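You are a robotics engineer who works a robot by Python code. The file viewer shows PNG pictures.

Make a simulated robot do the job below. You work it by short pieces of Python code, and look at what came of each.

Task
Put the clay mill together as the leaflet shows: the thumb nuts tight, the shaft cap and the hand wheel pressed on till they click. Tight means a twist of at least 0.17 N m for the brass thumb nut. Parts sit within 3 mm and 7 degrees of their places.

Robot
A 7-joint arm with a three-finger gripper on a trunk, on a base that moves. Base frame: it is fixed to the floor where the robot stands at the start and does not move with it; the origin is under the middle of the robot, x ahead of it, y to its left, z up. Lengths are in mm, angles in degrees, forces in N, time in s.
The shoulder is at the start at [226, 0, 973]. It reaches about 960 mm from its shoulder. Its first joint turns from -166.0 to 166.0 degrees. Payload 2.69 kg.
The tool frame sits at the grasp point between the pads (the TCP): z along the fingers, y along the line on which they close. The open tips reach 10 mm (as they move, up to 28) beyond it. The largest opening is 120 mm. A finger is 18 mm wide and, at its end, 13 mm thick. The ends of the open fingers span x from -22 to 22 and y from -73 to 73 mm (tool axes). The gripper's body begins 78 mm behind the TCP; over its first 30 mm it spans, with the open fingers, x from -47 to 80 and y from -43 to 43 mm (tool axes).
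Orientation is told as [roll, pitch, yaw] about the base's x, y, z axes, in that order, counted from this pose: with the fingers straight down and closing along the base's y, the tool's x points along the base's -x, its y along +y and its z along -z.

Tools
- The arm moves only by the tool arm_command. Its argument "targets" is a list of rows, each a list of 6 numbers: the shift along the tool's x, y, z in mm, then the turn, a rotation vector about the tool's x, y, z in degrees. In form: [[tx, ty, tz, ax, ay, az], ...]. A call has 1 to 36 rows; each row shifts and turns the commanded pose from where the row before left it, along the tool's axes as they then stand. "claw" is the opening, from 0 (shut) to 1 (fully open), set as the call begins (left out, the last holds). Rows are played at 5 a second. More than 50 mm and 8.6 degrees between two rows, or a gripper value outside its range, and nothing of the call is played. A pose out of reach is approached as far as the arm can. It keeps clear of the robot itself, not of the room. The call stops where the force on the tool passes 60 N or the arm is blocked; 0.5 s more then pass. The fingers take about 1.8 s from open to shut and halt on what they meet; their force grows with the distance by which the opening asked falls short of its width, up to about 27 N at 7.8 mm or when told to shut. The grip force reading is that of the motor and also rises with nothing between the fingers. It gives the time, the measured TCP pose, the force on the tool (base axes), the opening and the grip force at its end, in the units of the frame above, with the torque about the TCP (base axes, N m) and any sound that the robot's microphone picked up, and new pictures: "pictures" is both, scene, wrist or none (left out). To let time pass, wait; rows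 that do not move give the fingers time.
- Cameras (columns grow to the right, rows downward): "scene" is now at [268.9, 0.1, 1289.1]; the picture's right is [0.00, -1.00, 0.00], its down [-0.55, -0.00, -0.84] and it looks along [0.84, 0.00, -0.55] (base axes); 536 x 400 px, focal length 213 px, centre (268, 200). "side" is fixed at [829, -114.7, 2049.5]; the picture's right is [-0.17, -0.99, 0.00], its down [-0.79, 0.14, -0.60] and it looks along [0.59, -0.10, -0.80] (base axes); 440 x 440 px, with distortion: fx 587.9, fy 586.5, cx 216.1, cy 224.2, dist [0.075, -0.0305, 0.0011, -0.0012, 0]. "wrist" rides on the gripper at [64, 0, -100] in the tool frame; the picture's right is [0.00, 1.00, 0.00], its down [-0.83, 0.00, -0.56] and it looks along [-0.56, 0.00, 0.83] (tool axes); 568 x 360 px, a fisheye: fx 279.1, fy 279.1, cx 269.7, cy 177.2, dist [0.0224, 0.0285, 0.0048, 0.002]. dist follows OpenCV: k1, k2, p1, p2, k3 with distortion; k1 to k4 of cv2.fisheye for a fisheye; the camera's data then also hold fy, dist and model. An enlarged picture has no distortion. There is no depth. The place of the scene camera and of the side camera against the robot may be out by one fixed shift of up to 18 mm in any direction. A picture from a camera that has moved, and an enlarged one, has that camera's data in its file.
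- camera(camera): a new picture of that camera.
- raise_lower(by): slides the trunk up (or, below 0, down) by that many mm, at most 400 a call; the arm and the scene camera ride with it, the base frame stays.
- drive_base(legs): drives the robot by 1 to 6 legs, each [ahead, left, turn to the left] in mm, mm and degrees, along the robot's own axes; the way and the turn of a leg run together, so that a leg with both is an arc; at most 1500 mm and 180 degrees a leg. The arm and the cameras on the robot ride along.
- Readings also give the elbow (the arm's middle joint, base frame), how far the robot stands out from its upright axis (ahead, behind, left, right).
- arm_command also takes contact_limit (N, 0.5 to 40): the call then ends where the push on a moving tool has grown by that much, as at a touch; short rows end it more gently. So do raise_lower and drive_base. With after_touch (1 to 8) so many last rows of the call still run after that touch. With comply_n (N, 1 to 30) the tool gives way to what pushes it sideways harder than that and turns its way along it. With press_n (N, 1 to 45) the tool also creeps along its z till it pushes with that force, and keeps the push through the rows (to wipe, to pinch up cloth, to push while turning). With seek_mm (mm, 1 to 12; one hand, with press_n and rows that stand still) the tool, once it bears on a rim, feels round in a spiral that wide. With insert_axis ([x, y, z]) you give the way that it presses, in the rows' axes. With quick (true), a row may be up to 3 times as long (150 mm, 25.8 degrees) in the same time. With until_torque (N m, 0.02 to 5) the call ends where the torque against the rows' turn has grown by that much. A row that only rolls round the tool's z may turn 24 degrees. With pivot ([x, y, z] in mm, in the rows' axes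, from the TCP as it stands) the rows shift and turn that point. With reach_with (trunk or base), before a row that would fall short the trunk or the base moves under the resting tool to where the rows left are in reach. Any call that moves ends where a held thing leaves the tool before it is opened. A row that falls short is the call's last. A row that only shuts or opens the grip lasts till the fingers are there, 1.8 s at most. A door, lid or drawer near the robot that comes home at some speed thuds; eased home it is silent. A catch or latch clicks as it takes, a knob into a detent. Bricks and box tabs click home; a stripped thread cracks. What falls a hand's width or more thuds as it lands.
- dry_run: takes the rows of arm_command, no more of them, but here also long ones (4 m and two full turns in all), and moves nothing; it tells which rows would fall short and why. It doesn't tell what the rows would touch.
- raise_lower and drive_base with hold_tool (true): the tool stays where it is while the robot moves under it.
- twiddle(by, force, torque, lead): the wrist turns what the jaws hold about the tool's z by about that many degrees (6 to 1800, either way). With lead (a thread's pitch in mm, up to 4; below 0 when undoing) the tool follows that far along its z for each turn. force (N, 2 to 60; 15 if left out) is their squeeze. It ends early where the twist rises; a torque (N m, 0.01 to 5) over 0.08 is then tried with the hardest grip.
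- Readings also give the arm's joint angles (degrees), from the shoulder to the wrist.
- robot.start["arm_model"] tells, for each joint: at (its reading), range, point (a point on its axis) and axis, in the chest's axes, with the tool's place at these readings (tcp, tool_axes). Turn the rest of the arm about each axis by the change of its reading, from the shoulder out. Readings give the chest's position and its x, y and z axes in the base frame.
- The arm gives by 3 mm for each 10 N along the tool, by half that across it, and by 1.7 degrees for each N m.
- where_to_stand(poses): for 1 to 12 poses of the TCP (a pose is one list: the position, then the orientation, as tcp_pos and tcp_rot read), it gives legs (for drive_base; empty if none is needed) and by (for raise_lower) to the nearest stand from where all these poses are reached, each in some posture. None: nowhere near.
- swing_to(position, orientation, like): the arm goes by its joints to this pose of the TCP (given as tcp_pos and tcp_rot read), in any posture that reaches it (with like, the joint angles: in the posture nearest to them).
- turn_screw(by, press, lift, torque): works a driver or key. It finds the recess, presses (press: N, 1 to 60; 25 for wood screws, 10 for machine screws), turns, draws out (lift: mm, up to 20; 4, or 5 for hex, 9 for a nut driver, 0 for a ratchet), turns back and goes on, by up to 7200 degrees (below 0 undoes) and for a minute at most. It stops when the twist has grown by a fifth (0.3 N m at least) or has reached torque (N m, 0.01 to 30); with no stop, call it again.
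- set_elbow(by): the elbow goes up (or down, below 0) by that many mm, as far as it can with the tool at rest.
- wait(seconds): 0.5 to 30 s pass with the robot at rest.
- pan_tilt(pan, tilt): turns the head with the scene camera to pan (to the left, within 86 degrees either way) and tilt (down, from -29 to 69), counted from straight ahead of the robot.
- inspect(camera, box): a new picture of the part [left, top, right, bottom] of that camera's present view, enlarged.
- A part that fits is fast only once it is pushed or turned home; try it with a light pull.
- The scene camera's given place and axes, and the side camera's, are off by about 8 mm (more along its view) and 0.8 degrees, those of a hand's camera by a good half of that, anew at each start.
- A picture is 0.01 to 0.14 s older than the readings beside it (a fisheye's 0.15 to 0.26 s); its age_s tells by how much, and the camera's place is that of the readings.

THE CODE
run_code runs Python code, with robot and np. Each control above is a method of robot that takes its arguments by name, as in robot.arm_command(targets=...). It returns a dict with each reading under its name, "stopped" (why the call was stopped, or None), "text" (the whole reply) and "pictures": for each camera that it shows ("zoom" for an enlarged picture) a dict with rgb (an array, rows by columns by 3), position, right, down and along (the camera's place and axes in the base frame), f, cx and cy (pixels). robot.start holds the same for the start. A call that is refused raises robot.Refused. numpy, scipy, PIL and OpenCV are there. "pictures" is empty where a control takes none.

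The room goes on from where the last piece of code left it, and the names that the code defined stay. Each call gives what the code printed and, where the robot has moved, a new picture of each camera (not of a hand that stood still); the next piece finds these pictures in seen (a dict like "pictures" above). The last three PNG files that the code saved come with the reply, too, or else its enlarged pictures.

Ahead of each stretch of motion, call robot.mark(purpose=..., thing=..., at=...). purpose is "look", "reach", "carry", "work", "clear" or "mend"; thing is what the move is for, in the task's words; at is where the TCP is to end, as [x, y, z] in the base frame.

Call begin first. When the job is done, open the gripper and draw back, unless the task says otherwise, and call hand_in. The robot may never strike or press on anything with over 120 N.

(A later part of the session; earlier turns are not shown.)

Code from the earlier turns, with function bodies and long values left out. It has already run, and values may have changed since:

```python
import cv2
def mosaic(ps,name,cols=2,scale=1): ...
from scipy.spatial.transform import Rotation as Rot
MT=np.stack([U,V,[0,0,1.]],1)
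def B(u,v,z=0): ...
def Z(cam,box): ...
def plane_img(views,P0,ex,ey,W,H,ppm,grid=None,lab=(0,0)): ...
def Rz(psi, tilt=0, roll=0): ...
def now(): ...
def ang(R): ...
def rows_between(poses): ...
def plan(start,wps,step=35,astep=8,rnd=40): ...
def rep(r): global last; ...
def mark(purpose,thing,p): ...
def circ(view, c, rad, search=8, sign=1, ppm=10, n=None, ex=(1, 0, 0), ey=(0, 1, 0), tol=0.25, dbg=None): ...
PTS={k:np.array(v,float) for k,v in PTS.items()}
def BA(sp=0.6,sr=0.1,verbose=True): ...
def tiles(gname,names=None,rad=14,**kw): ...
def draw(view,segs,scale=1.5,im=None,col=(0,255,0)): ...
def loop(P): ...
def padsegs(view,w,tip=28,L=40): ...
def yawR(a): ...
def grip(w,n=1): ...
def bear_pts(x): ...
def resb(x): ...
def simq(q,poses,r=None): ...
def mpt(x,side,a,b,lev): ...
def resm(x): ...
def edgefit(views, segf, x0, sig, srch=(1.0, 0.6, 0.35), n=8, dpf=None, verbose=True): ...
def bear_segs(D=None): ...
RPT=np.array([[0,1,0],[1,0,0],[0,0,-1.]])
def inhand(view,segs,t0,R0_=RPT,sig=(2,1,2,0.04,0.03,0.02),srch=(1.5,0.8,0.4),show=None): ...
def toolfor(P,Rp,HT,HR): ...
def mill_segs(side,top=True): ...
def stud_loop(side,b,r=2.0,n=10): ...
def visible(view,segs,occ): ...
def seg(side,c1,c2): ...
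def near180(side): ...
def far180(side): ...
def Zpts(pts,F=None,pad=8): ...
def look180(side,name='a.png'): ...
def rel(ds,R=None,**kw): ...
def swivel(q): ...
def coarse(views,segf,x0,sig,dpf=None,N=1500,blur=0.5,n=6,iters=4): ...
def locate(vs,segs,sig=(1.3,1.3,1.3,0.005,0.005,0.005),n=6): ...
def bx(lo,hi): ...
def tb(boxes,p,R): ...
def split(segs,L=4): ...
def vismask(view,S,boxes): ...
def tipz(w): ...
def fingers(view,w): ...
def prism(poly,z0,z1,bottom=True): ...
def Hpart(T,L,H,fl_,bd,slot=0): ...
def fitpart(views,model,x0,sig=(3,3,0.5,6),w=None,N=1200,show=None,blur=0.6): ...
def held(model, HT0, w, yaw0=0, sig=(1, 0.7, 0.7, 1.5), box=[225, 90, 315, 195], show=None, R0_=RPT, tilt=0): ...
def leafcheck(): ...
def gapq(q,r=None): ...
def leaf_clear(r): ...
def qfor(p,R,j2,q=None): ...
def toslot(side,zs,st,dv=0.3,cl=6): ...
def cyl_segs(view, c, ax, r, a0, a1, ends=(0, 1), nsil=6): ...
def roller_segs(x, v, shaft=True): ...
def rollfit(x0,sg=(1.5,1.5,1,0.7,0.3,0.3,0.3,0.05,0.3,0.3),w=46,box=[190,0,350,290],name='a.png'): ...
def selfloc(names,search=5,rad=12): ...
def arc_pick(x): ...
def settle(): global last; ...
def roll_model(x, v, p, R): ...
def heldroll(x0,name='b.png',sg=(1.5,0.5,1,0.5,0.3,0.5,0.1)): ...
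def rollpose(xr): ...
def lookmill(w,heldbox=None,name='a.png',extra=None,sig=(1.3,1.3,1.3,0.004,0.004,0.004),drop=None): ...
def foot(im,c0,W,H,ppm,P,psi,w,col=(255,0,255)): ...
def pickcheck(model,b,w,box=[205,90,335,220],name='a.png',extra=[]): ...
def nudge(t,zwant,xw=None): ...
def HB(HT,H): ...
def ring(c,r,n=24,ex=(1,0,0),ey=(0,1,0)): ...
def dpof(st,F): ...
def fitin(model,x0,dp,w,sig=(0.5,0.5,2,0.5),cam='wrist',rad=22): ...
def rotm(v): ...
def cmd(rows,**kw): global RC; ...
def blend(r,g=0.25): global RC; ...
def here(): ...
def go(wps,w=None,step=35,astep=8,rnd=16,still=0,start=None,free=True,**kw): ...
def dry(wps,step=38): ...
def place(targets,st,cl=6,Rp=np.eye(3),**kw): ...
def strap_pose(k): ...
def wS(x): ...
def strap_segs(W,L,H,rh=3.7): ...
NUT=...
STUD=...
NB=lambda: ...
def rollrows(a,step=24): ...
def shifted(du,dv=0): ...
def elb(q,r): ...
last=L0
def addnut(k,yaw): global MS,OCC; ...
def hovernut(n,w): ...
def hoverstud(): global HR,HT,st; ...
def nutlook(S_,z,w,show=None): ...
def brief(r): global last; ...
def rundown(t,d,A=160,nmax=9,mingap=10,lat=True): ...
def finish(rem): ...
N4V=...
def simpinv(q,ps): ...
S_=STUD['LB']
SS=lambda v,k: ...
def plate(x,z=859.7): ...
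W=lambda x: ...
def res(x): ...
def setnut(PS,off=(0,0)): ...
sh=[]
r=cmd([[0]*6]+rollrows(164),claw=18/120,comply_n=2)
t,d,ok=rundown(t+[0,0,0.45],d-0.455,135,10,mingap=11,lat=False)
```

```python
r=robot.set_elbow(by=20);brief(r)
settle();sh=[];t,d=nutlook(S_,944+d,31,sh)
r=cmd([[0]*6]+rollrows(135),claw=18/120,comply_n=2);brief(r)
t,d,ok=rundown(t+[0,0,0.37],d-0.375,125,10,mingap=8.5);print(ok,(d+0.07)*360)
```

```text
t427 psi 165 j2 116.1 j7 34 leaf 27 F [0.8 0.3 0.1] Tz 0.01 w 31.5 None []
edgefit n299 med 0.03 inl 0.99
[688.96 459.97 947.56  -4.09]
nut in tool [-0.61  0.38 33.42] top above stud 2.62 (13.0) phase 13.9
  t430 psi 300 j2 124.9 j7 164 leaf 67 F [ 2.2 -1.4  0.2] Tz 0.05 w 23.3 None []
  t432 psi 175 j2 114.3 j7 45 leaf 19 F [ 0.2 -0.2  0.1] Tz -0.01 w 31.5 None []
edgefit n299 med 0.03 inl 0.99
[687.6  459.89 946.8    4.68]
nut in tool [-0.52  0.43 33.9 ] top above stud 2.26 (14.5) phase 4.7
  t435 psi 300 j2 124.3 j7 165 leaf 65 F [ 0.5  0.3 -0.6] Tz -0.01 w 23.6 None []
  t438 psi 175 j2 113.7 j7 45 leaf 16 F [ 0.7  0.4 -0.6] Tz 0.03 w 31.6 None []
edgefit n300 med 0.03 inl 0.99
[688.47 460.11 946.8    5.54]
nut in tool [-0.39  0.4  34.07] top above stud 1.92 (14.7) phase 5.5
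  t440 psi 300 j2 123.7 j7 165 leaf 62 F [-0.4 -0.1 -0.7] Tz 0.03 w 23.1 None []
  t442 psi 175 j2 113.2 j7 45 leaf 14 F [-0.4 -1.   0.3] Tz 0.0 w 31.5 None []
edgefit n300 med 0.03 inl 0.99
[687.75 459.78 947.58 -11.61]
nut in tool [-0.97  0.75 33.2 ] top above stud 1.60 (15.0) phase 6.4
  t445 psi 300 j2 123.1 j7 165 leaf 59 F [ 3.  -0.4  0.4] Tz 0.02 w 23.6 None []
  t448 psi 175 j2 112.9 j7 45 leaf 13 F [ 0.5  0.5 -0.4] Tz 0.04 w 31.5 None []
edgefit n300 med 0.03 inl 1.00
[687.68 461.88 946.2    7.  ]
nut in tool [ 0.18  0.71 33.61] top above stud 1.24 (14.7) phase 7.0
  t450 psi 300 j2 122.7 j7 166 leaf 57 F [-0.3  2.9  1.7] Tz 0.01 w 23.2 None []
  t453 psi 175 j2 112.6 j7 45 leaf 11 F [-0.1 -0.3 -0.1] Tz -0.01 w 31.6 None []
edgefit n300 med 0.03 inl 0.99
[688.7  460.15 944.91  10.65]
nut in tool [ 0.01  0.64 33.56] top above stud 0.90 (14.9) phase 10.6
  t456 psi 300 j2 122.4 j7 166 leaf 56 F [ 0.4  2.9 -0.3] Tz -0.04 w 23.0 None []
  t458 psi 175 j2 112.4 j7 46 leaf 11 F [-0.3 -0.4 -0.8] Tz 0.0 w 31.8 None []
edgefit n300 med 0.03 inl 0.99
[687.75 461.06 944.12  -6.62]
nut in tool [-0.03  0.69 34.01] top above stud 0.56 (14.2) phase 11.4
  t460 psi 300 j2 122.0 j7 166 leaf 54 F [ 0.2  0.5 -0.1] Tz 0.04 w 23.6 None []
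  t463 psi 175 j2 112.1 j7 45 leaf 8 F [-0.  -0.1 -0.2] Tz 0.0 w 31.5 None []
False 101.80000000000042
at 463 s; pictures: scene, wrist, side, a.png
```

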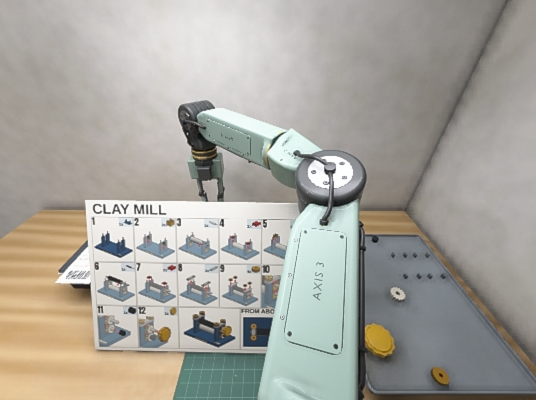

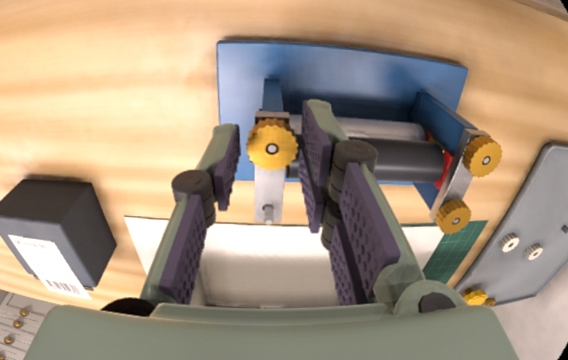

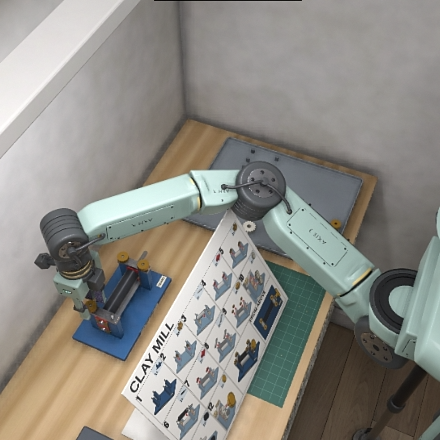

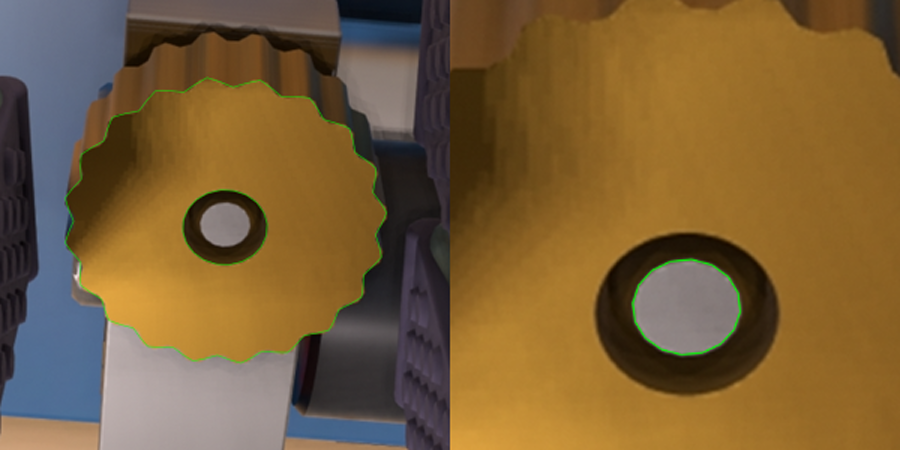

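```python
settle();sh=[];t,d=nutlook(S_,944+d,31,sh);rem=(d+0.07)*360;print(rem)
def finish(rem,room=128):
    a=max(rem-12,0)
    r=cmd([[0]*6]+(rollrows(a,16) if a>3 else [])+rollrows(min(45,room-a),2.5),claw=0,comply_n=10,until_torque=0.25);brief(r)
    settle();sh=[];t,d=nutlook(S_,944,25,sh);mosaic(sh,'a.png',2,1.5);print(last['wrist_torque'],last['mean force']);return t,d
t,d=finish(rem)
```

```text
edgefit n300 med 0.03 inl 0.98
[687.28 459.64 944.69  12.62]
nut in tool [-0.44  1.19 33.79] top above stud 0.20 (13.5) phase 12.6
97.2000000000003
  t472 psi 301 j2 121.9 j7 167 leaf 53 F [ 0.7 -0.2  1. ] Tz -0.19 w 23.1 stopped in row 25: the torque grew by the amount asked; the commanded pose is now the measured one []
edgefit n283 med 0.03 inl 0.98
[687.48 459.78 944.    -4.16]
nut in tool [-1.44  0.49 33.74] top above stud -0.10 (14.5) phase 13.8
[0.01, 0.0, -0.14] [0.91, -0.58, 0.3]
at 473 s; pictures: scene, wrist, side, a.png
```

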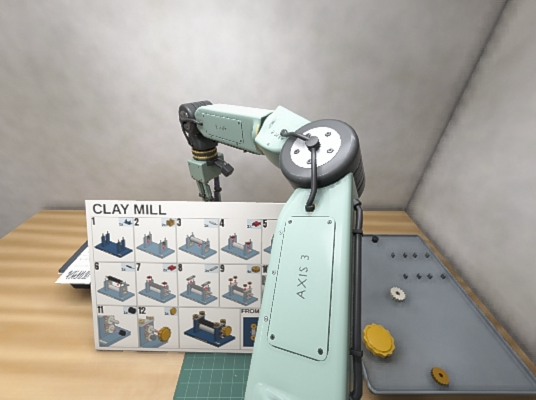

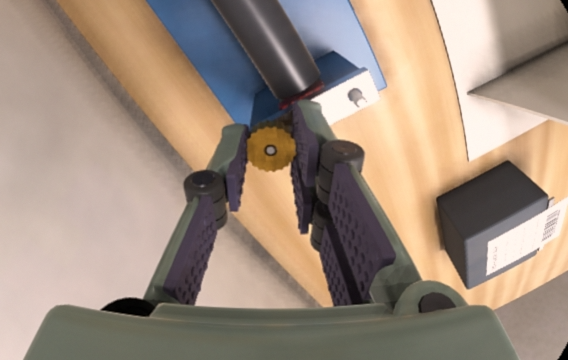

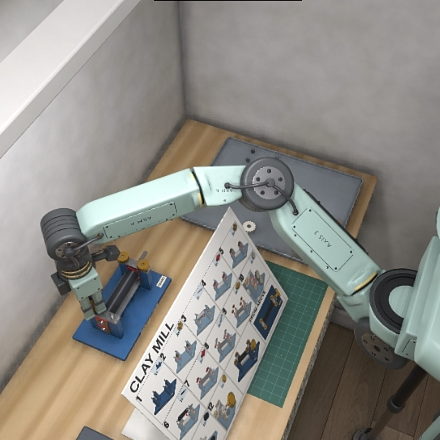

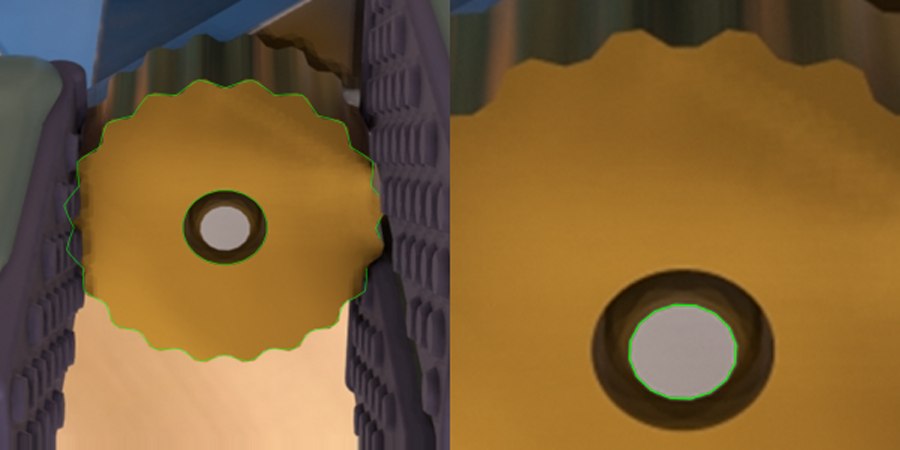

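```python
def phase(k,w):
    o=[]
    for i in range(2):
        v=Z('wrist',[228,102,312,182]);x=fitpart([v],NUT,[*STUD[k],944,0],sig=(1.5,1.5,1.5,9),w=w,blur=0.3,N=500);o.append(x[3]%18)
    return o
r=cmd([[0]*6]+rollrows(-36),claw=31.5/120,comply_n=4);brief(r);settle();print('before',phase('LB',31))
r=cmd([[0]*6]+rollrows(8,2),claw=0,comply_n=10);brief(r);settle();print(last['wrist_torque']);print('loaded',phase('LB',24))
```

```text
t474 psi 265 j2 119.0 j7 133 leaf 41 F [-0.4 -0.7  1. ] Tz 0.0 w 31.1 None []
edgefit n299 med 0.02 inl 0.99
[688.04 459.6  944.15  -4.18]
edgefit n300 med 0.02 inl 1.00
[688.02 459.6  944.1   -4.16]
before [np.float64(13.819603429411643), np.float64(13.837202488192553)]
  t476 psi 273 j2 119.5 j7 140 leaf 42 F [-2.9  4.2 -0.3] Tz 0.22 w 23.2 None []
[0.04, 0.0, 0.18]
edgefit n252 med 0.03 inl 0.99
[686.4  458.62 944.78  -4.66]
edgefit n255 med 0.03 inl 1.00
[686.41 458.62 944.79  -4.65]
loaded [np.float64(13.34192249376299), np.float64(13.350107599835)]
at 477 s; pictures: scene, wrist, side, 1072_zoom.png, 1075_zoom.png, 1076_zoom.png
```

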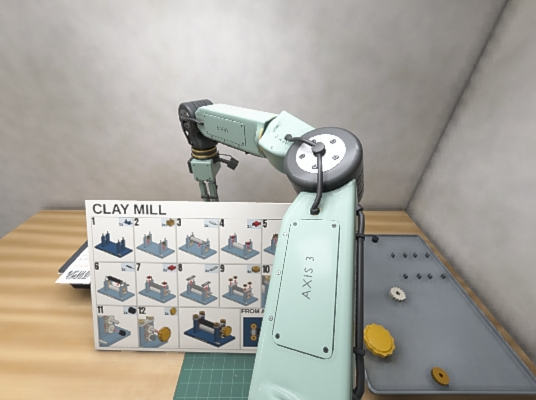

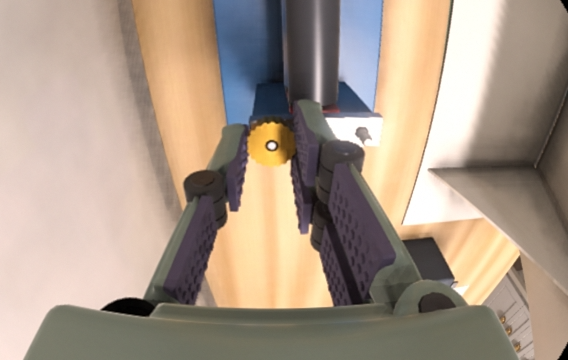

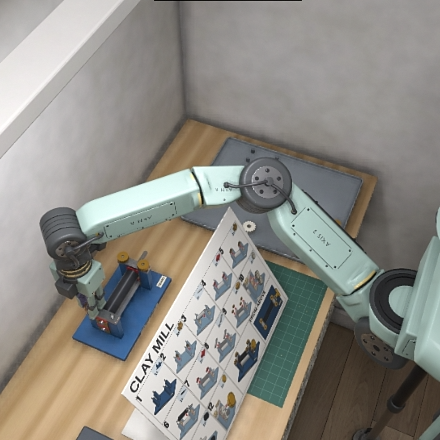

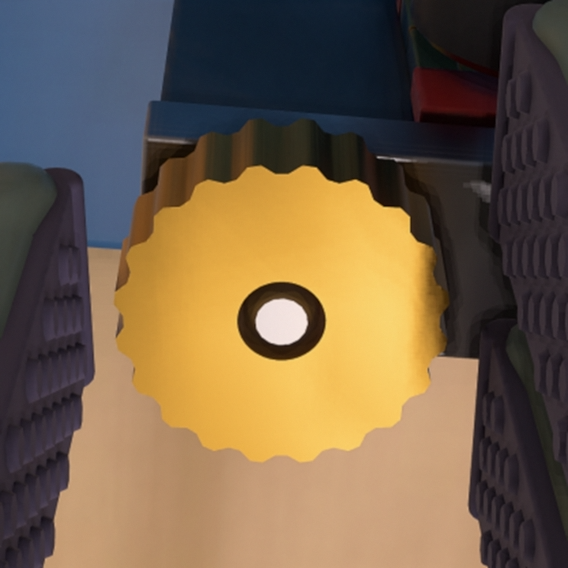

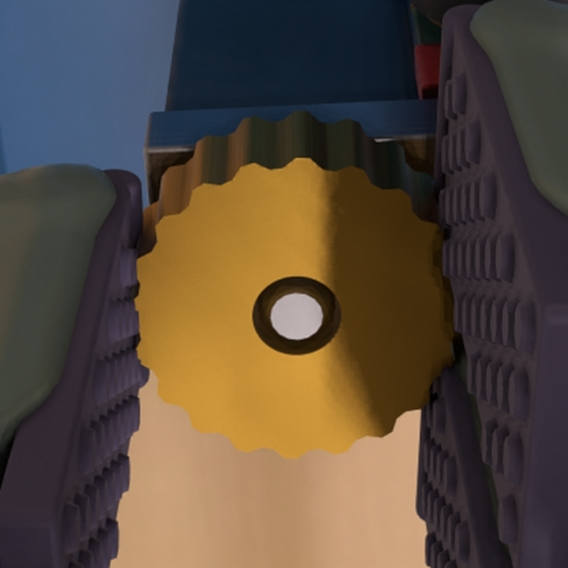

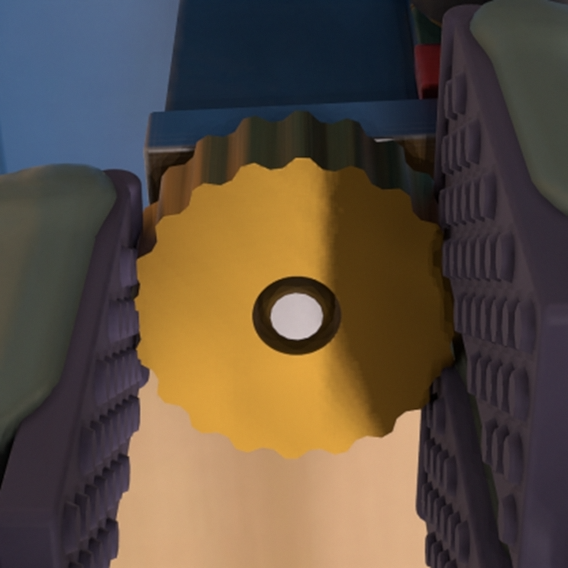

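```python
mark('clear','thumb nut',[*S_,1004])
RC=None;blend(last)
r=cmd([[0]*6],claw=32/120,comply_n=10);brief(r);settle();ph=phase('LB',32);print(ph)
addnut('LB',ph[0])
ims=[]
for u in N4V[1:]+N4V[:1]:
    im=plane_img(u,np.array([1167.8,60,856]),(1,0,0),(0,1,0),50,50,12)
    for vv in range(40,85,5): y=int(300-(vv-60)*12);cv2.line(im,(0,y),(40,y),(0,255,0),1);cv2.putText(im,str(vv),(42,y+4),0,0.45,(0,255,0),1)
    ims.append(im);o=circ(u,PTS['n4'],3.4,3);print(o)
mosaic(ims,'a.png',3)
```

```text
t478 psi 273 j2 119.6 j7 140 leaf 43 F [-0.4  0.  -0.3] Tz 0.03 w 32.5 None []
edgefit n300 med 0.03 inl 0.99
[687.1  459.57 944.66  13.43]
edgefit n300 med 0.03 inl 0.98
[687.1  459.57 944.67  13.43]
[np.float64(13.425277279094585), np.float64(13.429619367069677)]
(array([1167.79,   70.48,  863.42]), np.float64(3.3682469988250077), np.float64(0.9149340373899306), np.float64(0.004974130581505412))
(array([1167.83,   70.62,  863.42]), np.float64(3.394881693091649), np.float64(0.9077001058817697), np.float64(0.02206610145860039))
(array([1168.04,   70.61,  863.42]), np.float64(3.1316072305701246), np.float64(0.36725488733151557), np.float64(0.07552524524297773))
at 478 s; pictures: scene, wrist, side, a.png
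```

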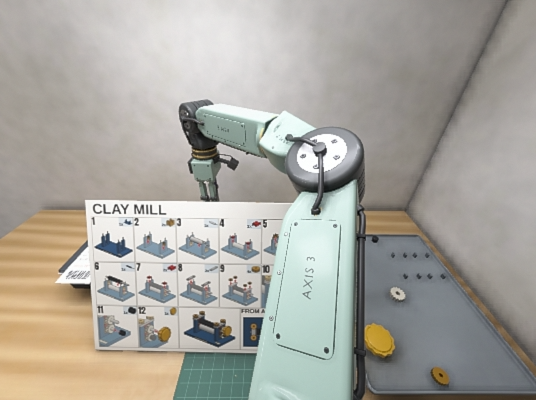

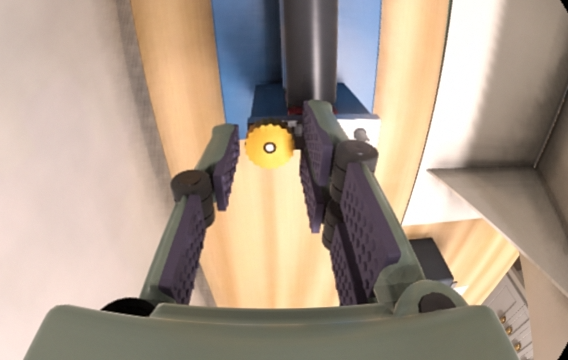

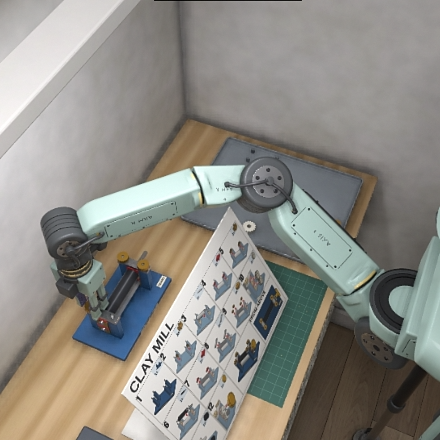

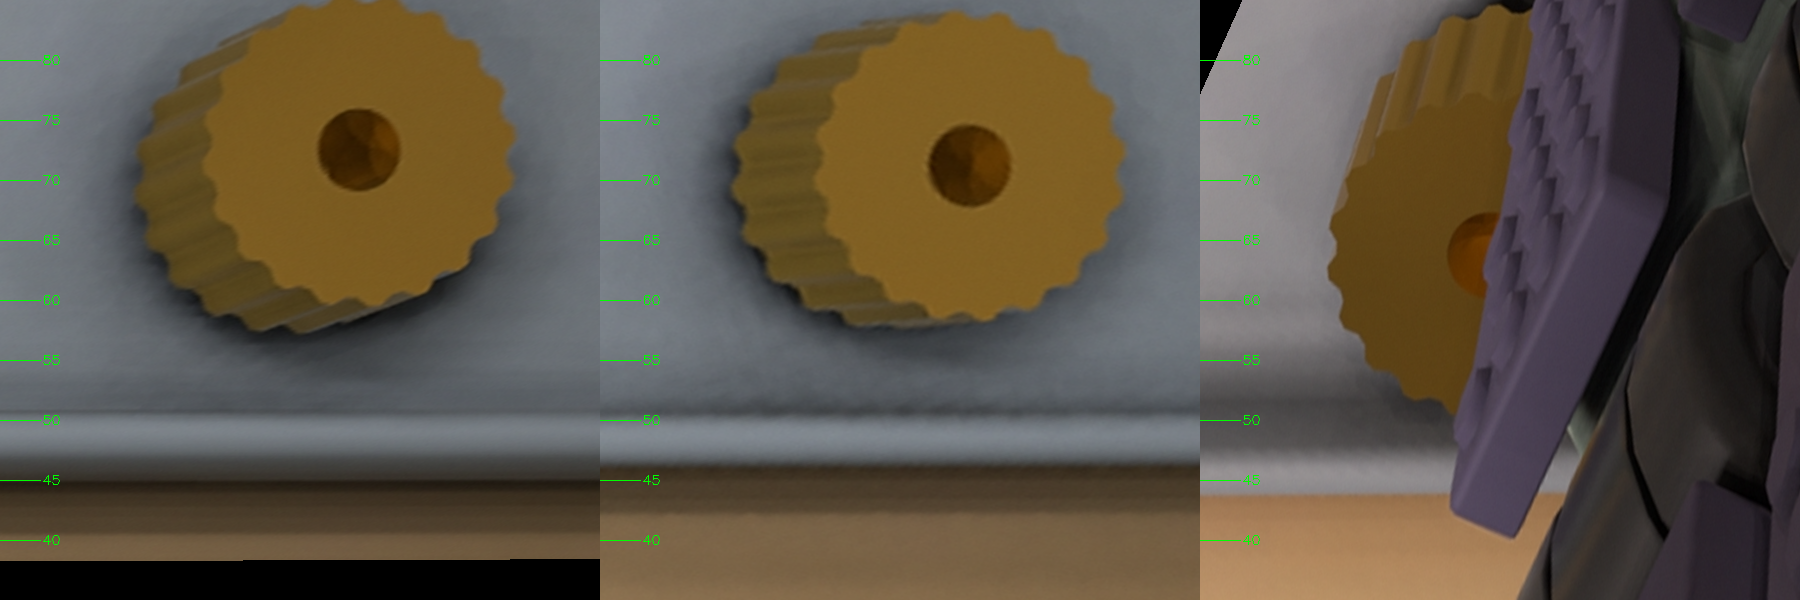

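```python
p,R=here()
mark('reach','thumb nut',[*PTS['n4'][:2],884])
w1=[([p[0],p[1],1005],R),([860,440,1005],Rz(268)),([990,415,1000],Rz(245)),([1115,270,950],Rz(205)),([*PTS['n4'][:2],915],Rz(164)),([*PTS['n4'][:2],901],Rz(164))]
if dry(w1):
    go(w1,w=33,rnd=14);settle();x,t=hovernut('n4',33)
```

```text
would fall short: row 20 (row 20: the arm would meet the robot's body; short by 17.0 mm and 3.0 degrees; another posture of the arm reaches the last pose; with reach_with the robot looks for a place from which the rows are in reach)
at 478 s; pictures: scene, wrist, side
```

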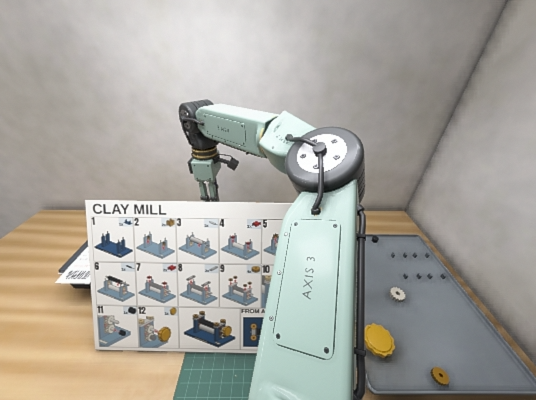

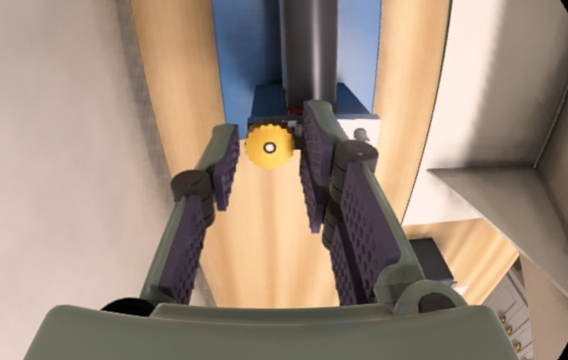

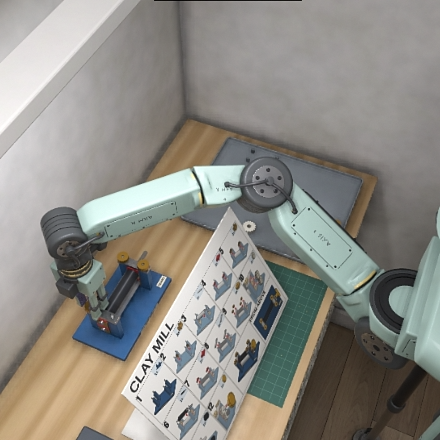

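```python
n4=PTS['n4'][:2]
for psi,tl,z in ((164,0,884),(164,4,884),(164,-4,884),(164,-7,884),(164,-10,884),(343,0,884),(17,0,884),(200,0,884)):
    Rn=Rz(psi,tl);pe=np.r_[n4,850.3]-Rn@np.array([0,0,33.7])
    mid=Rz(205) if 100<psi<300 else Rz(300 if psi>300 else 120)
    w=[([p[0],p[1],1005],R),([860,440,1005],Rz(268)),([990,415,1000],Rz(245)),([1140,270,945],mid),(pe+[0,0,22],Rn),(pe,Rn)]
    print(psi,tl,end=': ');dry(w)
print(robot.where_to_stand(poses=[[*B(*n4,884),*Rot.from_matrix(MT@Rz(164)@np.diag([-1,1,-1])).as_euler('xyz',degrees=True)]])['text'])
```

```text
164 0: would fall short: row 21 (row 21: the arm would meet the robot's body; short by 16.0 mm and 2.0 degrees; another posture of the arm reaches the last pose; with reach_with the robot looks for a place from which the rows are in reach)
164 4: would fall short: row 20 (row 20: the arm would meet the robot's body; short by 19.0 mm and 4.0 degrees; another posture of the arm reaches the last pose; with reach_with the robot looks for a place from which the rows are in reach)
164 -4: every row is in reach
164 -7: every row is in reach
164 -10: every row is in reach
343 0: would fall short: row 21 (row 21: the arm would meet the robot's body; short by 24.0 mm and 5.0 degrees; another posture of the arm reaches the last pose; with reach_with the robot looks for a place from which the rows are in reach)
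17 0: every row is in reach
200 0: would fall short: row 20 (row 20: the arm would meet the robot's body; short by 9.0 mm and 0.0 degrees; another posture of the arm reaches the last pose; with reach_with the robot looks for a place from which the rows are in reach)
legs: []
by: 0.0
at 478 s; pictures: scene, wrist, side
```

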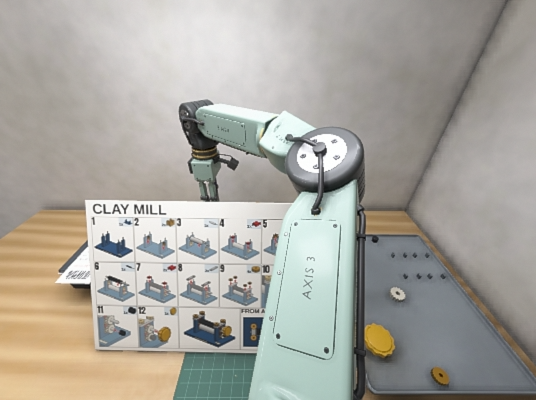

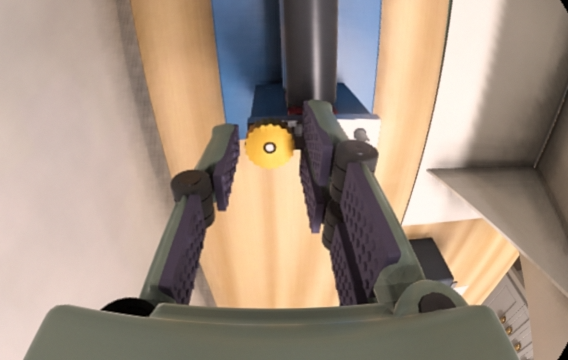

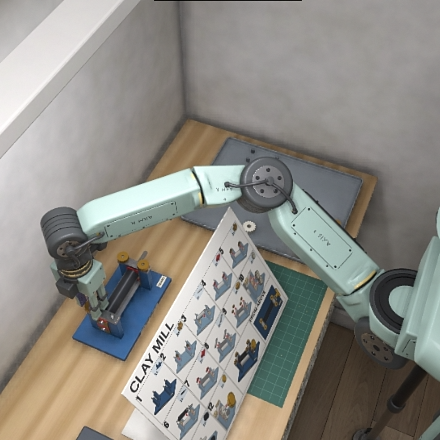

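```python
def pathn4(psi,dv=0,z=884):
    return [([p[0],p[1],1005],R),([860,440,1005],Rz(268)),([990,415,1000],Rz(225)),([1090,290,965],Rz(150)),([1150,150,930],Rz(70)),([n4[0],n4[1]+dv,912],Rz(psi)),([n4[0],n4[1]+dv,z],Rz(psi))]
def dry2(w):
    rows=rows_between(plan(here(),w,70,13,14));t=robot.dry_run(targets=rows)['text'];print(len(rows),t);return 'every row' in t
oks=[dry2(pathn4(17,dv)) for dv in (0,-4,-8,-14)]
print(qfor([*n4,884],Rz(17),95,[125,95,-80,128,-80,91,-160]))
```

```text
23 would fall short: row 23 (row 23: the arm would meet the robot's body; short by 8.0 mm and 2.0 degrees; another posture of the arm reaches the last pose; with reach_with the robot looks for a place from which the rows are in reach)
23 would fall short: row 23 (row 23: the arm would meet the robot's body; short by 10.0 mm and 2.0 degrees; another posture of the arm reaches the last pose; with reach_with the robot looks for a place from which the rows are in reach)
23 would fall short: row 23 (row 23: the arm would meet the robot's body; short by 21.0 mm and 5.0 degrees; another posture of the arm reaches the last pose; with reach_with the robot looks for a place from which the rows are in reach)
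23 would fall short: row 23 (row 23: the arm would meet the robot's body; short by 31.0 mm and 7.0 degrees; another posture of the arm reaches the last pose; with reach_with the robot looks for a place from which the rows are in reach)
[ 124.94   95.    -78.77  128.13  -79.09   95.67 -158.56]
at 478 s; pictures: scene, wrist, side
```

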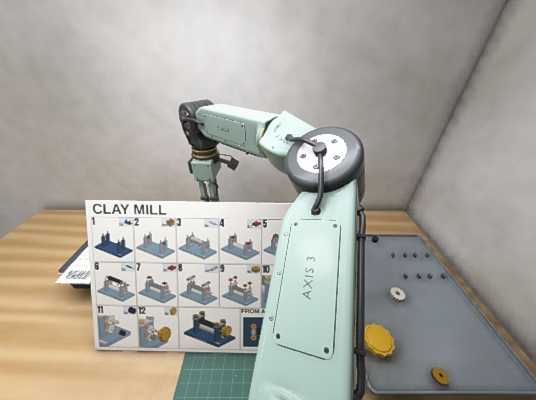

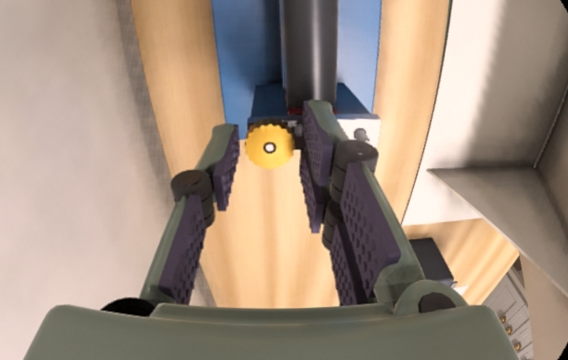

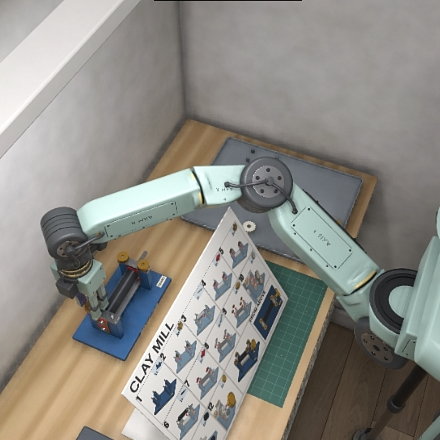

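```python
Rn=Rz(164,-6);print('down in tool',Rn.T@[0,0,-1])
pe=np.r_[n4,850.3]-Rn@np.array([0,0,35.3])
mark('reach','thumb nut',pe)
w1=[([p[0],p[1],1005],R),([860,440,1005],Rz(268)),([990,415,1000],Rz(245)),([1130,270,950],Rz(205,-3)),(pe+[0,0,32],Rn),(pe+[0,0,18],Rn)]
if dry(w1+[(pe+[0,-4,0],Rn)]):
    go(w1,w=33,rnd=14);settle();x,t=hovernut('n4',33)
```

```text
down in tool [0.1  0.   0.99]
every row is in reach
t484 cam [1165.94   70.51  903.64] [163.98  -5.94  -1.92] tcp-cam [-1.47  0.15  1.36] F [0.64 0.3  0.  ] T [ 0.01 -0.01  0.  ] w 32.5 g 0.2
    q [119.8, 94.1, -75.0, 126.5, -78.7, 105.6, -7.4] elbow [1180. -258. 1070.] leaf 231 trunk -2.0 stop: None ["joints allow a turn about the tool's z of: [0.0, -160.0]"]
    aim error [-1.18 -3.79  0.36] cmd [163.96  -5.79  -1.73]
edgefit n300 med 0.03 inl 0.99
[1168.38   71.79  851.09    6.22]
in tool [ 6.12  2.54 52.27]
at 484 s; pictures: scene, wrist, side, a.png
```

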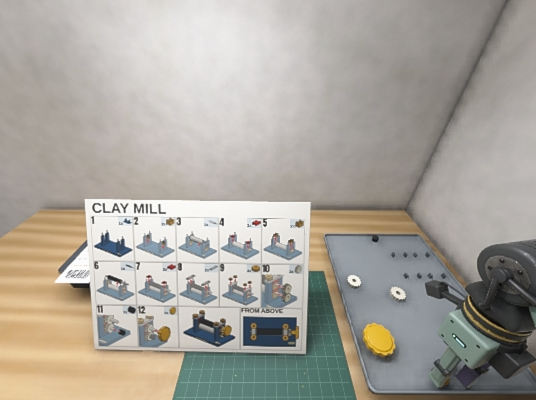

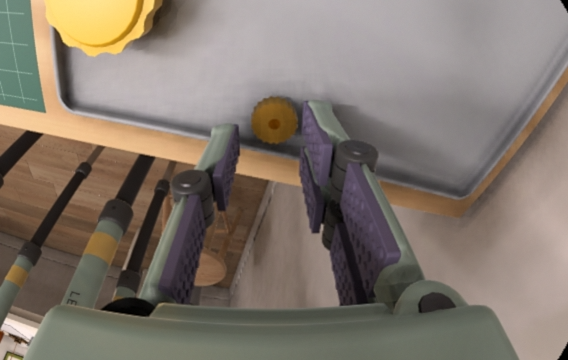

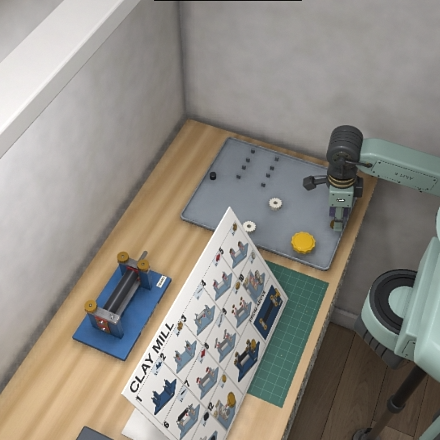

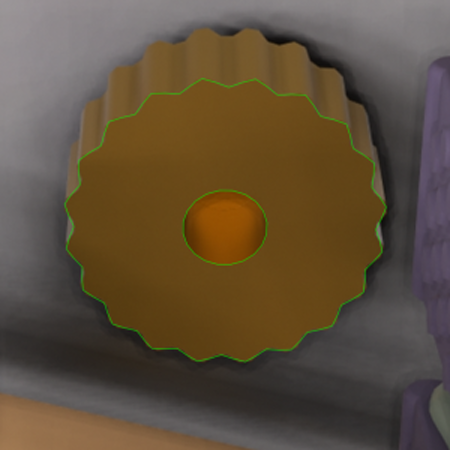

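```python
dn=Rn.T@np.array([0,0,-1.]);D=t-np.array([0.87,0.3,35.1])
r=cmd([[*(D-13*dn),0,0,0],[*(13*dn),0,0,0]],contact_limit=3);rep(r)
settle();v=Z('wrist',[215,90,325,200]);sh=[];x=fitpart([v],NUT,x,sig=(2,2,1.5,3),w=33,show=sh,blur=0.3);p,R=v.tool();t=R.T@(x[:3]-p);print(t);mosaic([v.rgb],'a.png',1)
```

```text
t485 cam [1165.68   74.76  885.22] [163.91  -6.    -1.94] tcp-cam [-1.77  0.7   0.58] F [ 0.61 -0.56  0.4 ] T [0.03 0.01 0.03] w 32.5 g 0.0
    q [119.7, 94.6, -78.4, 126.8, -80.3, 102.5, -7.4] elbow [1177. -260. 1072.] leaf 226 trunk -2.0 stop: None ["joints allow a turn about the tool's z of: [10.0, -160.0]"]
edgefit n300 med 0.03 inl 0.97
[1167.88   71.62  850.76    6.33]
[ 0.27  1.01 34.94]
at 486 s; pictures: scene, wrist, side, a.png
```

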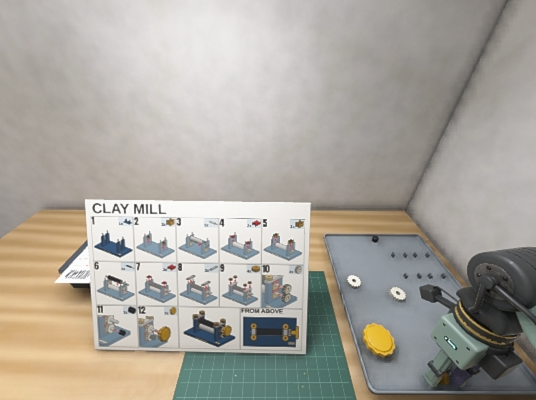

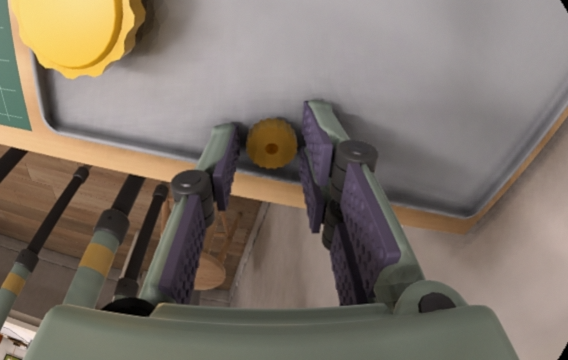

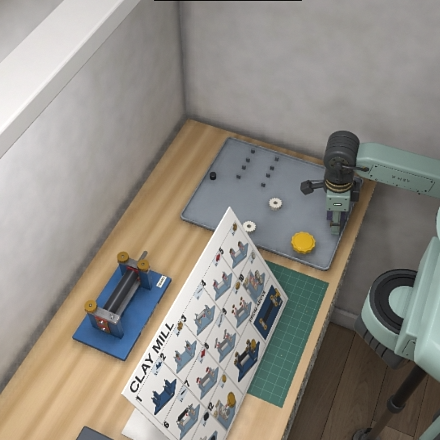

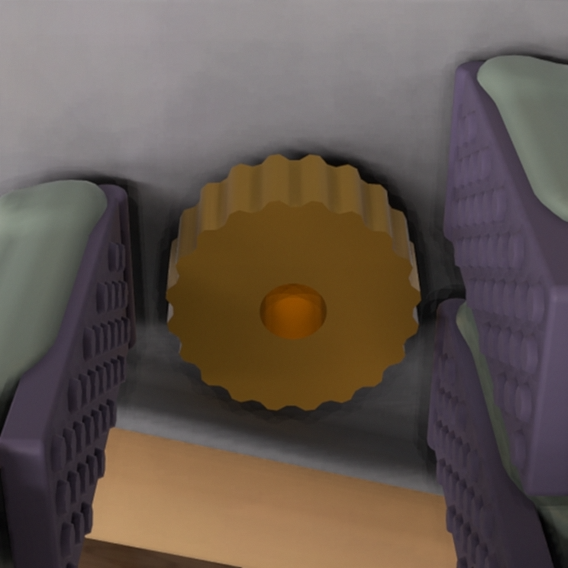

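```python
grip(18)
S_=STUD['LF'];PS=146
mark('carry','thumb nut',[*S_,982])
p,R=here()
wps=[([p[0],p[1]+2,915],R),([1125,270,958],Rz(156,-6)),([995,410,1004],Rz(150,-6)),([900,415,1008],Rz(PS,-6))]
if dry(wps):
    go(wps,rnd=20)
    r=robot.set_elbow(by=80);rep(r)
    RT=lambda a:Rot.from_euler('y',a,degrees=True).as_matrix()
    sh=[];HT,HR=held(NUT,t,25,0,sig=(1,0.7,1,9),box=[230,105,310,180],show=sh,tilt=4,R0_=RT(6)@RPT);print('axis in tool',HR[:,2]);mosaic(sh,'a.png',1)
    ps=plan(here(),[([*S_,1008],Rz(PS,-6))],50,8,0)+[(np.r_[S_,980],Rz(PS,-6))]+[(np.r_[S_,980],Rz(a)) for a in (PS,180,220,260,290)]
    for q in simpinv(last['joint angles'],ps): print(np.round(q),round(gapq(q)))
```

```text
t486 cam [1165.79   74.71  885.41] [163.91  -5.97  -1.97] tcp-cam [-1.82  0.67  0.69] F [0.  0.  0.4] T [ 0.01 -0.01 -0.01] w 23.7 g 12.0
    q [119.7, 94.6, -78.3, 126.9, -80.3, 102.6, -7.4] elbow [1177. -260. 1072.] leaf 225 trunk -2.0 stop: None ['mean force: [-0.02, -0.18, -0.1]', "joints allow a turn about the tool's z of: [10.0, -160.0]"]
every row is in reach
t490 cam [ 902.32  415.3  1008.  ] [146.1   -5.28  -3.41] tcp-cam [-0.8  -0.11 -0.9 ] F [ 0.5  -0.39 -0.8 ] T [-0.01  0.03  0.01] w 23.7 g 15.6
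    q [48.8, 112.3, -84.1, 82.4, -68.2, 104.5, 3.1] elbow [1073.  132. 1177.] leaf 84 trunk -2.0 stop: None ["joints allow a turn about the tool's z of: [170.0, -170.0]"]
    aim error [ 2.37  0.05 -1.  ] cmd [145.95  -5.03  -3.38]
t491 cam [ 901.95  415.33 1008.  ] [146.1   -5.24  -3.31] tcp-cam [-0.7  -0.08 -0.8 ] F [0.64 0.3  0.2 ] T [ 0.    0.01 -0.05] w 23.7 g 15.2
    q [48.7, 123.2, -97.0, 82.4, -56.3, 94.5, -2.1] elbow [1049.  115. 1232.] leaf 104 trunk -2.0 stop: None ['out of reach, approached as far as the arm can: row 1']
edgefit n263 med 0.03 inl 1.00
held [ 0.14  1.2  35.04] [-7.91 -0.78  0.01]
axis in tool [-0.11  0.   -0.99]
[ 49. 123. -97.  83. -57.  94.  -2.] 103
[ 45. 124. -97.  83. -56.  94.   2.] 98
[ 40. 124. -97.  83. -55.  94.   6.] 94
[ 35. 124. -98.  82. -54.  94.  10.] 89
[ 29. 124. -99.  80. -54.  94.  14.] 78
[  23.  123. -100.   77.  -54.   94.   17.] 68
[  24.  121. -101.   80.  -55.   92.   18.] 57
[ 28. 123. -99.  86. -57.  85.  19.] 71
[  27.  127. -104.   86.  -52.   82.   51.] 89
[  25.  131. -111.   86.  -46.   78.   88.] 103
[  22.  136. -118.   86.  -40.   74.  124.] 109
[  20.  139. -124.   86.  -35.   72.  151.] 113
at 491 s; pictures: scene, wrist, side, a.png
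```

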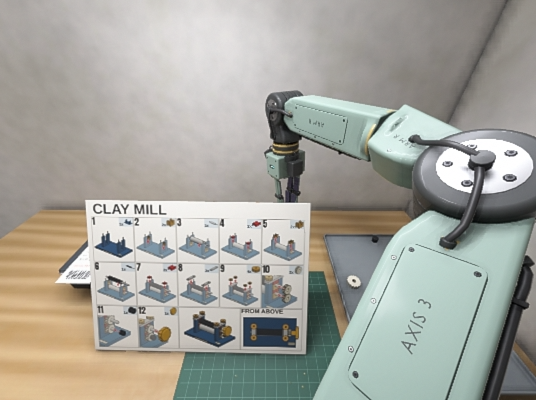

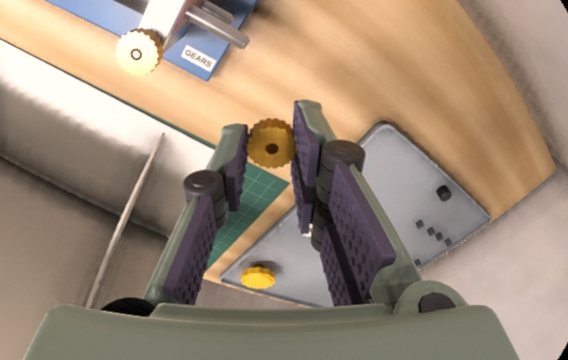

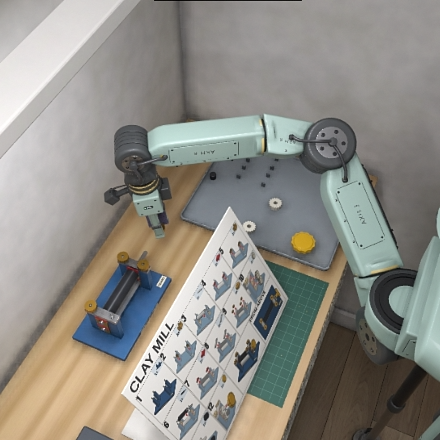

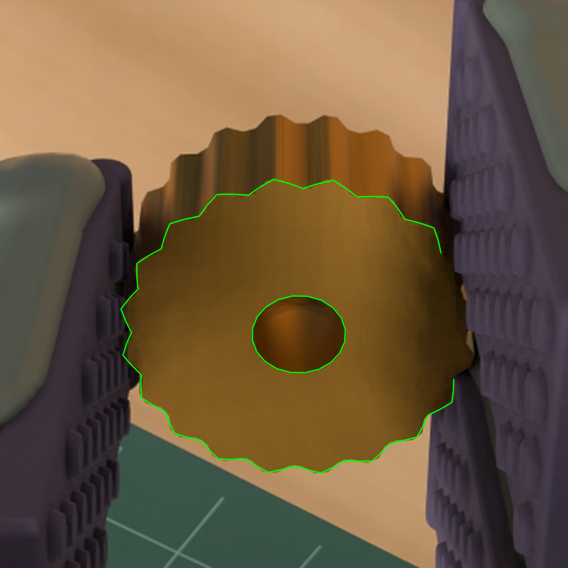

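```python
Rn=Rz(PS,-6.2);pe=np.r_[S_,972]-Rn@HT
r=go([(pe,Rn)],comply_n=25)
settle();sh=[];HT,HRm=held(NUT,HT,25,-7.9,sig=(0.6,0.5,0.6,3),box=[230,105,310,180],show=sh,tilt=3,R0_=RT(6)@RPT)
st=lookmill(25,NB());print('nut bottom',st[0]+st[1]@HT,'axis',(st[1]@HRm[:,2]).round(3))
```

```text
t493 cam [ 686.1   415.03 1006.95] [145.67  -5.34  -3.53] tcp-cam [-2.82 -0.28  0.25] F [ 0.75 -0.58 -0.6 ] T [ 0.03 -0.01  0.01] w 23.7 g 15.5
    q [22.1, 121.9, -99.6, 75.4, -55.0, 95.9, 16.9] elbow [ 932.  188. 1226.] leaf 61 trunk -2.0 stop: None ["joints allow a turn about the tool's z of: [150.0, -190.0]"]
    aim error [ 1.02  1.23 -0.33] cmd [145.84  -5.18  -3.49]
edgefit n256 med 0.03 inl 1.00
held [ 0.28  1.22 34.79] [-7.96 -0.84  0.12]
edgefit n731 med 0.04 inl 0.96
dp [-1.69 -0.18 -0.38] [ 0.27  0.08 -0.1 ]
nut bottom [687.03 413.   971.64] axis [ 0. -0.  1.]
at 493 s; pictures: scene, wrist, side, a.png
```

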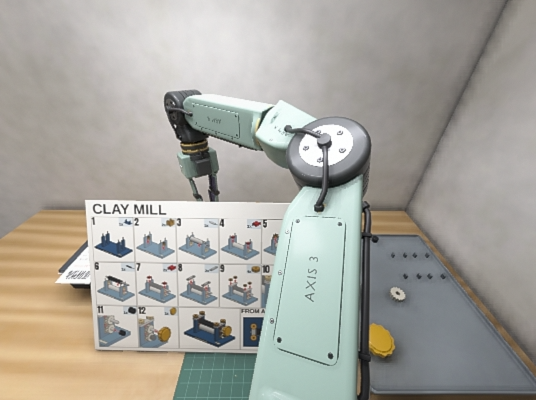

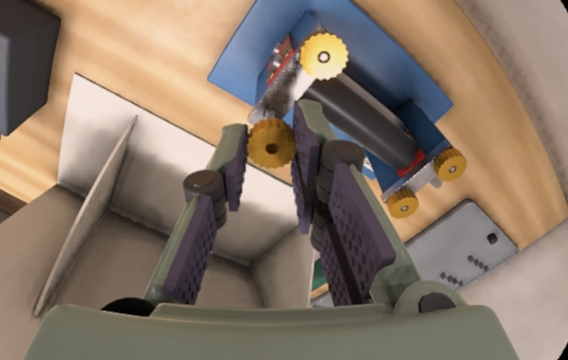

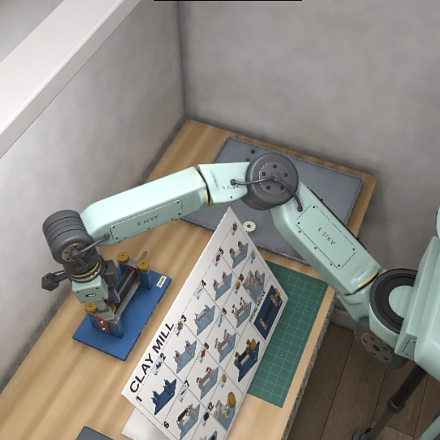

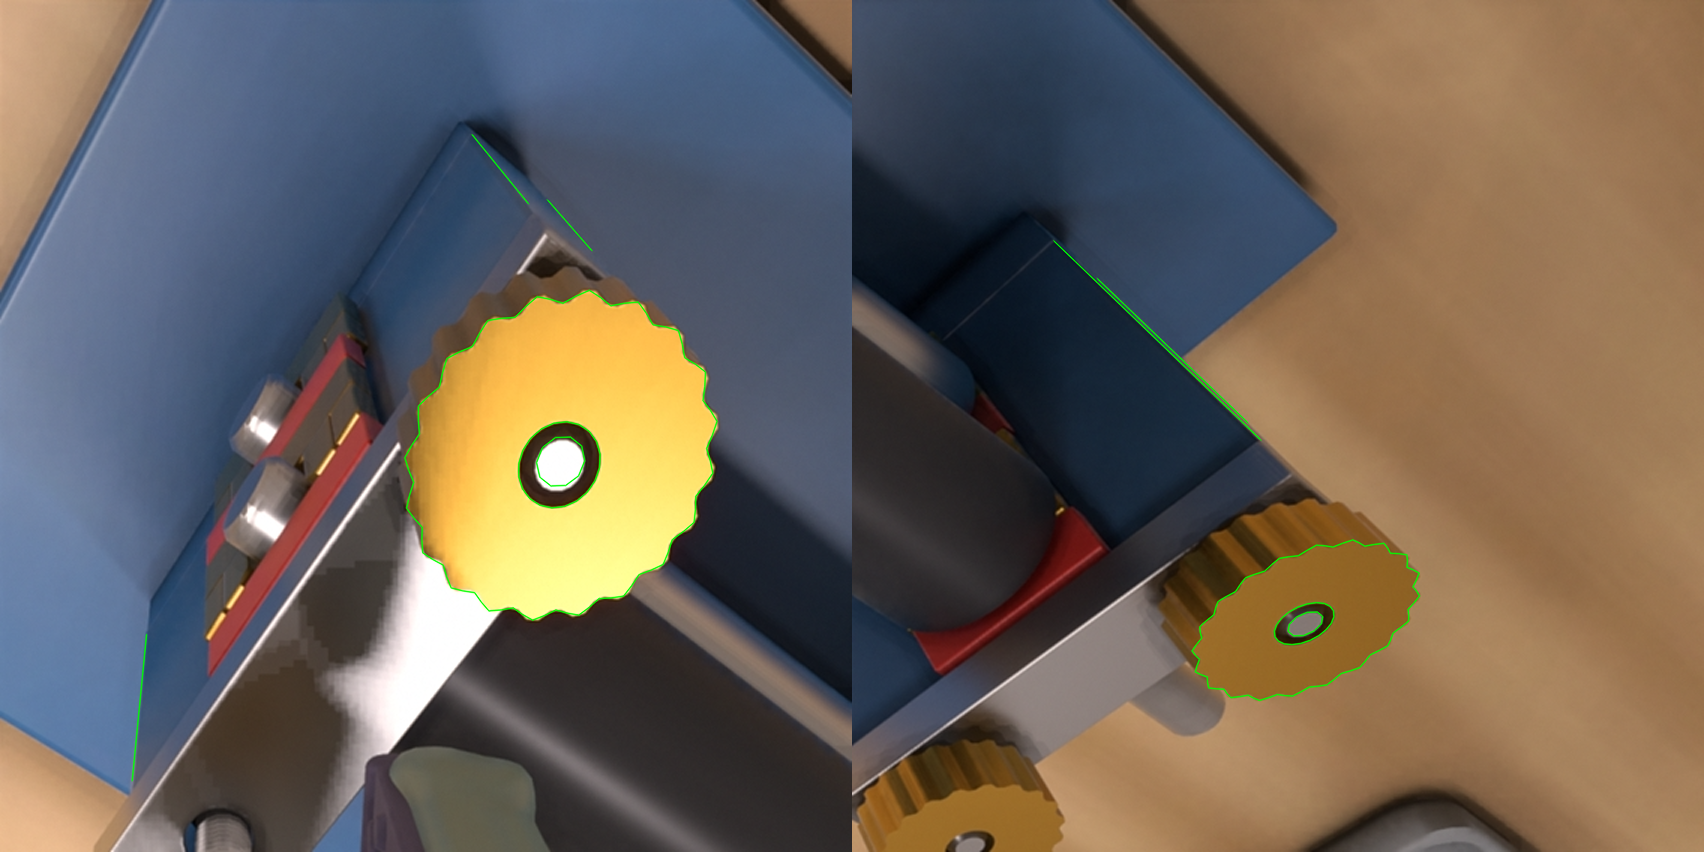

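```python
HR=Rn.T.copy();T=np.array([687.15,411.0])
r=place([[*T,963]],st,cl=0,comply_n=10)
dn=Rn.T@np.array([0,0,-1.])
r=cmd([[*(4*dn),0,0,0]]*4,contact_limit=4,comply_n=2);rep(r)
settle();sh=[];t,d=nutlook(S_,949,25,sh);mosaic(sh,'a.png',2,1.5);print(last['mean force'])
```

```text
t494 cam [685.4  411.73 999.09] [145.67  -5.37  -3.54] tcp-cam [-1.37  0.63 -0.59] F [ 0.44  1.14 -0.3 ] T [ 0.01 -0.01 -0.02] w 23.7 g 15.6
    q [22.7, 121.5, -99.7, 77.0, -55.2, 94.8, 17.5] elbow [ 933.  187. 1222.] leaf 59 trunk -2.0 stop: None ["joints allow a turn about the tool's z of: [150.0, -190.0]"]
t495 cam [684.43 413.91 984.77] [145.59  -5.26  -3.54] tcp-cam [ 0.78 -0.99 -0.17] F [-0.   -0.72  1.2 ] T [ 0.01 -0.04 -0.01] w 23.7 g 15.3
    q [22.9, 120.6, -100.3, 78.2, -56.0, 93.3, 18.1] elbow [ 935.  190. 1215.] leaf 53 trunk -2.0 stop: stopped in row 4: the force on the tool changed by as much as was asked; the commanded pose now lies on the row's line, as far along as the tool got ["joints allow a turn about the tool's z of: [150.0, -190.0]", "stopped in row 4: the force on the tool changed by as much as was asked; the commanded pose now lies on the row's line, as far along as the tool got"]
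edgefit n258 med 0.03 inl 0.98
[687.49 411.47 949.85 -11.74]
nut in tool [ 0.16  1.2  35.14] top above stud 3.94 (8.8) phase 6.3
[-0.06, -0.33, 0.22]
at 496 s; pictures: scene, wrist, side, a.png
```

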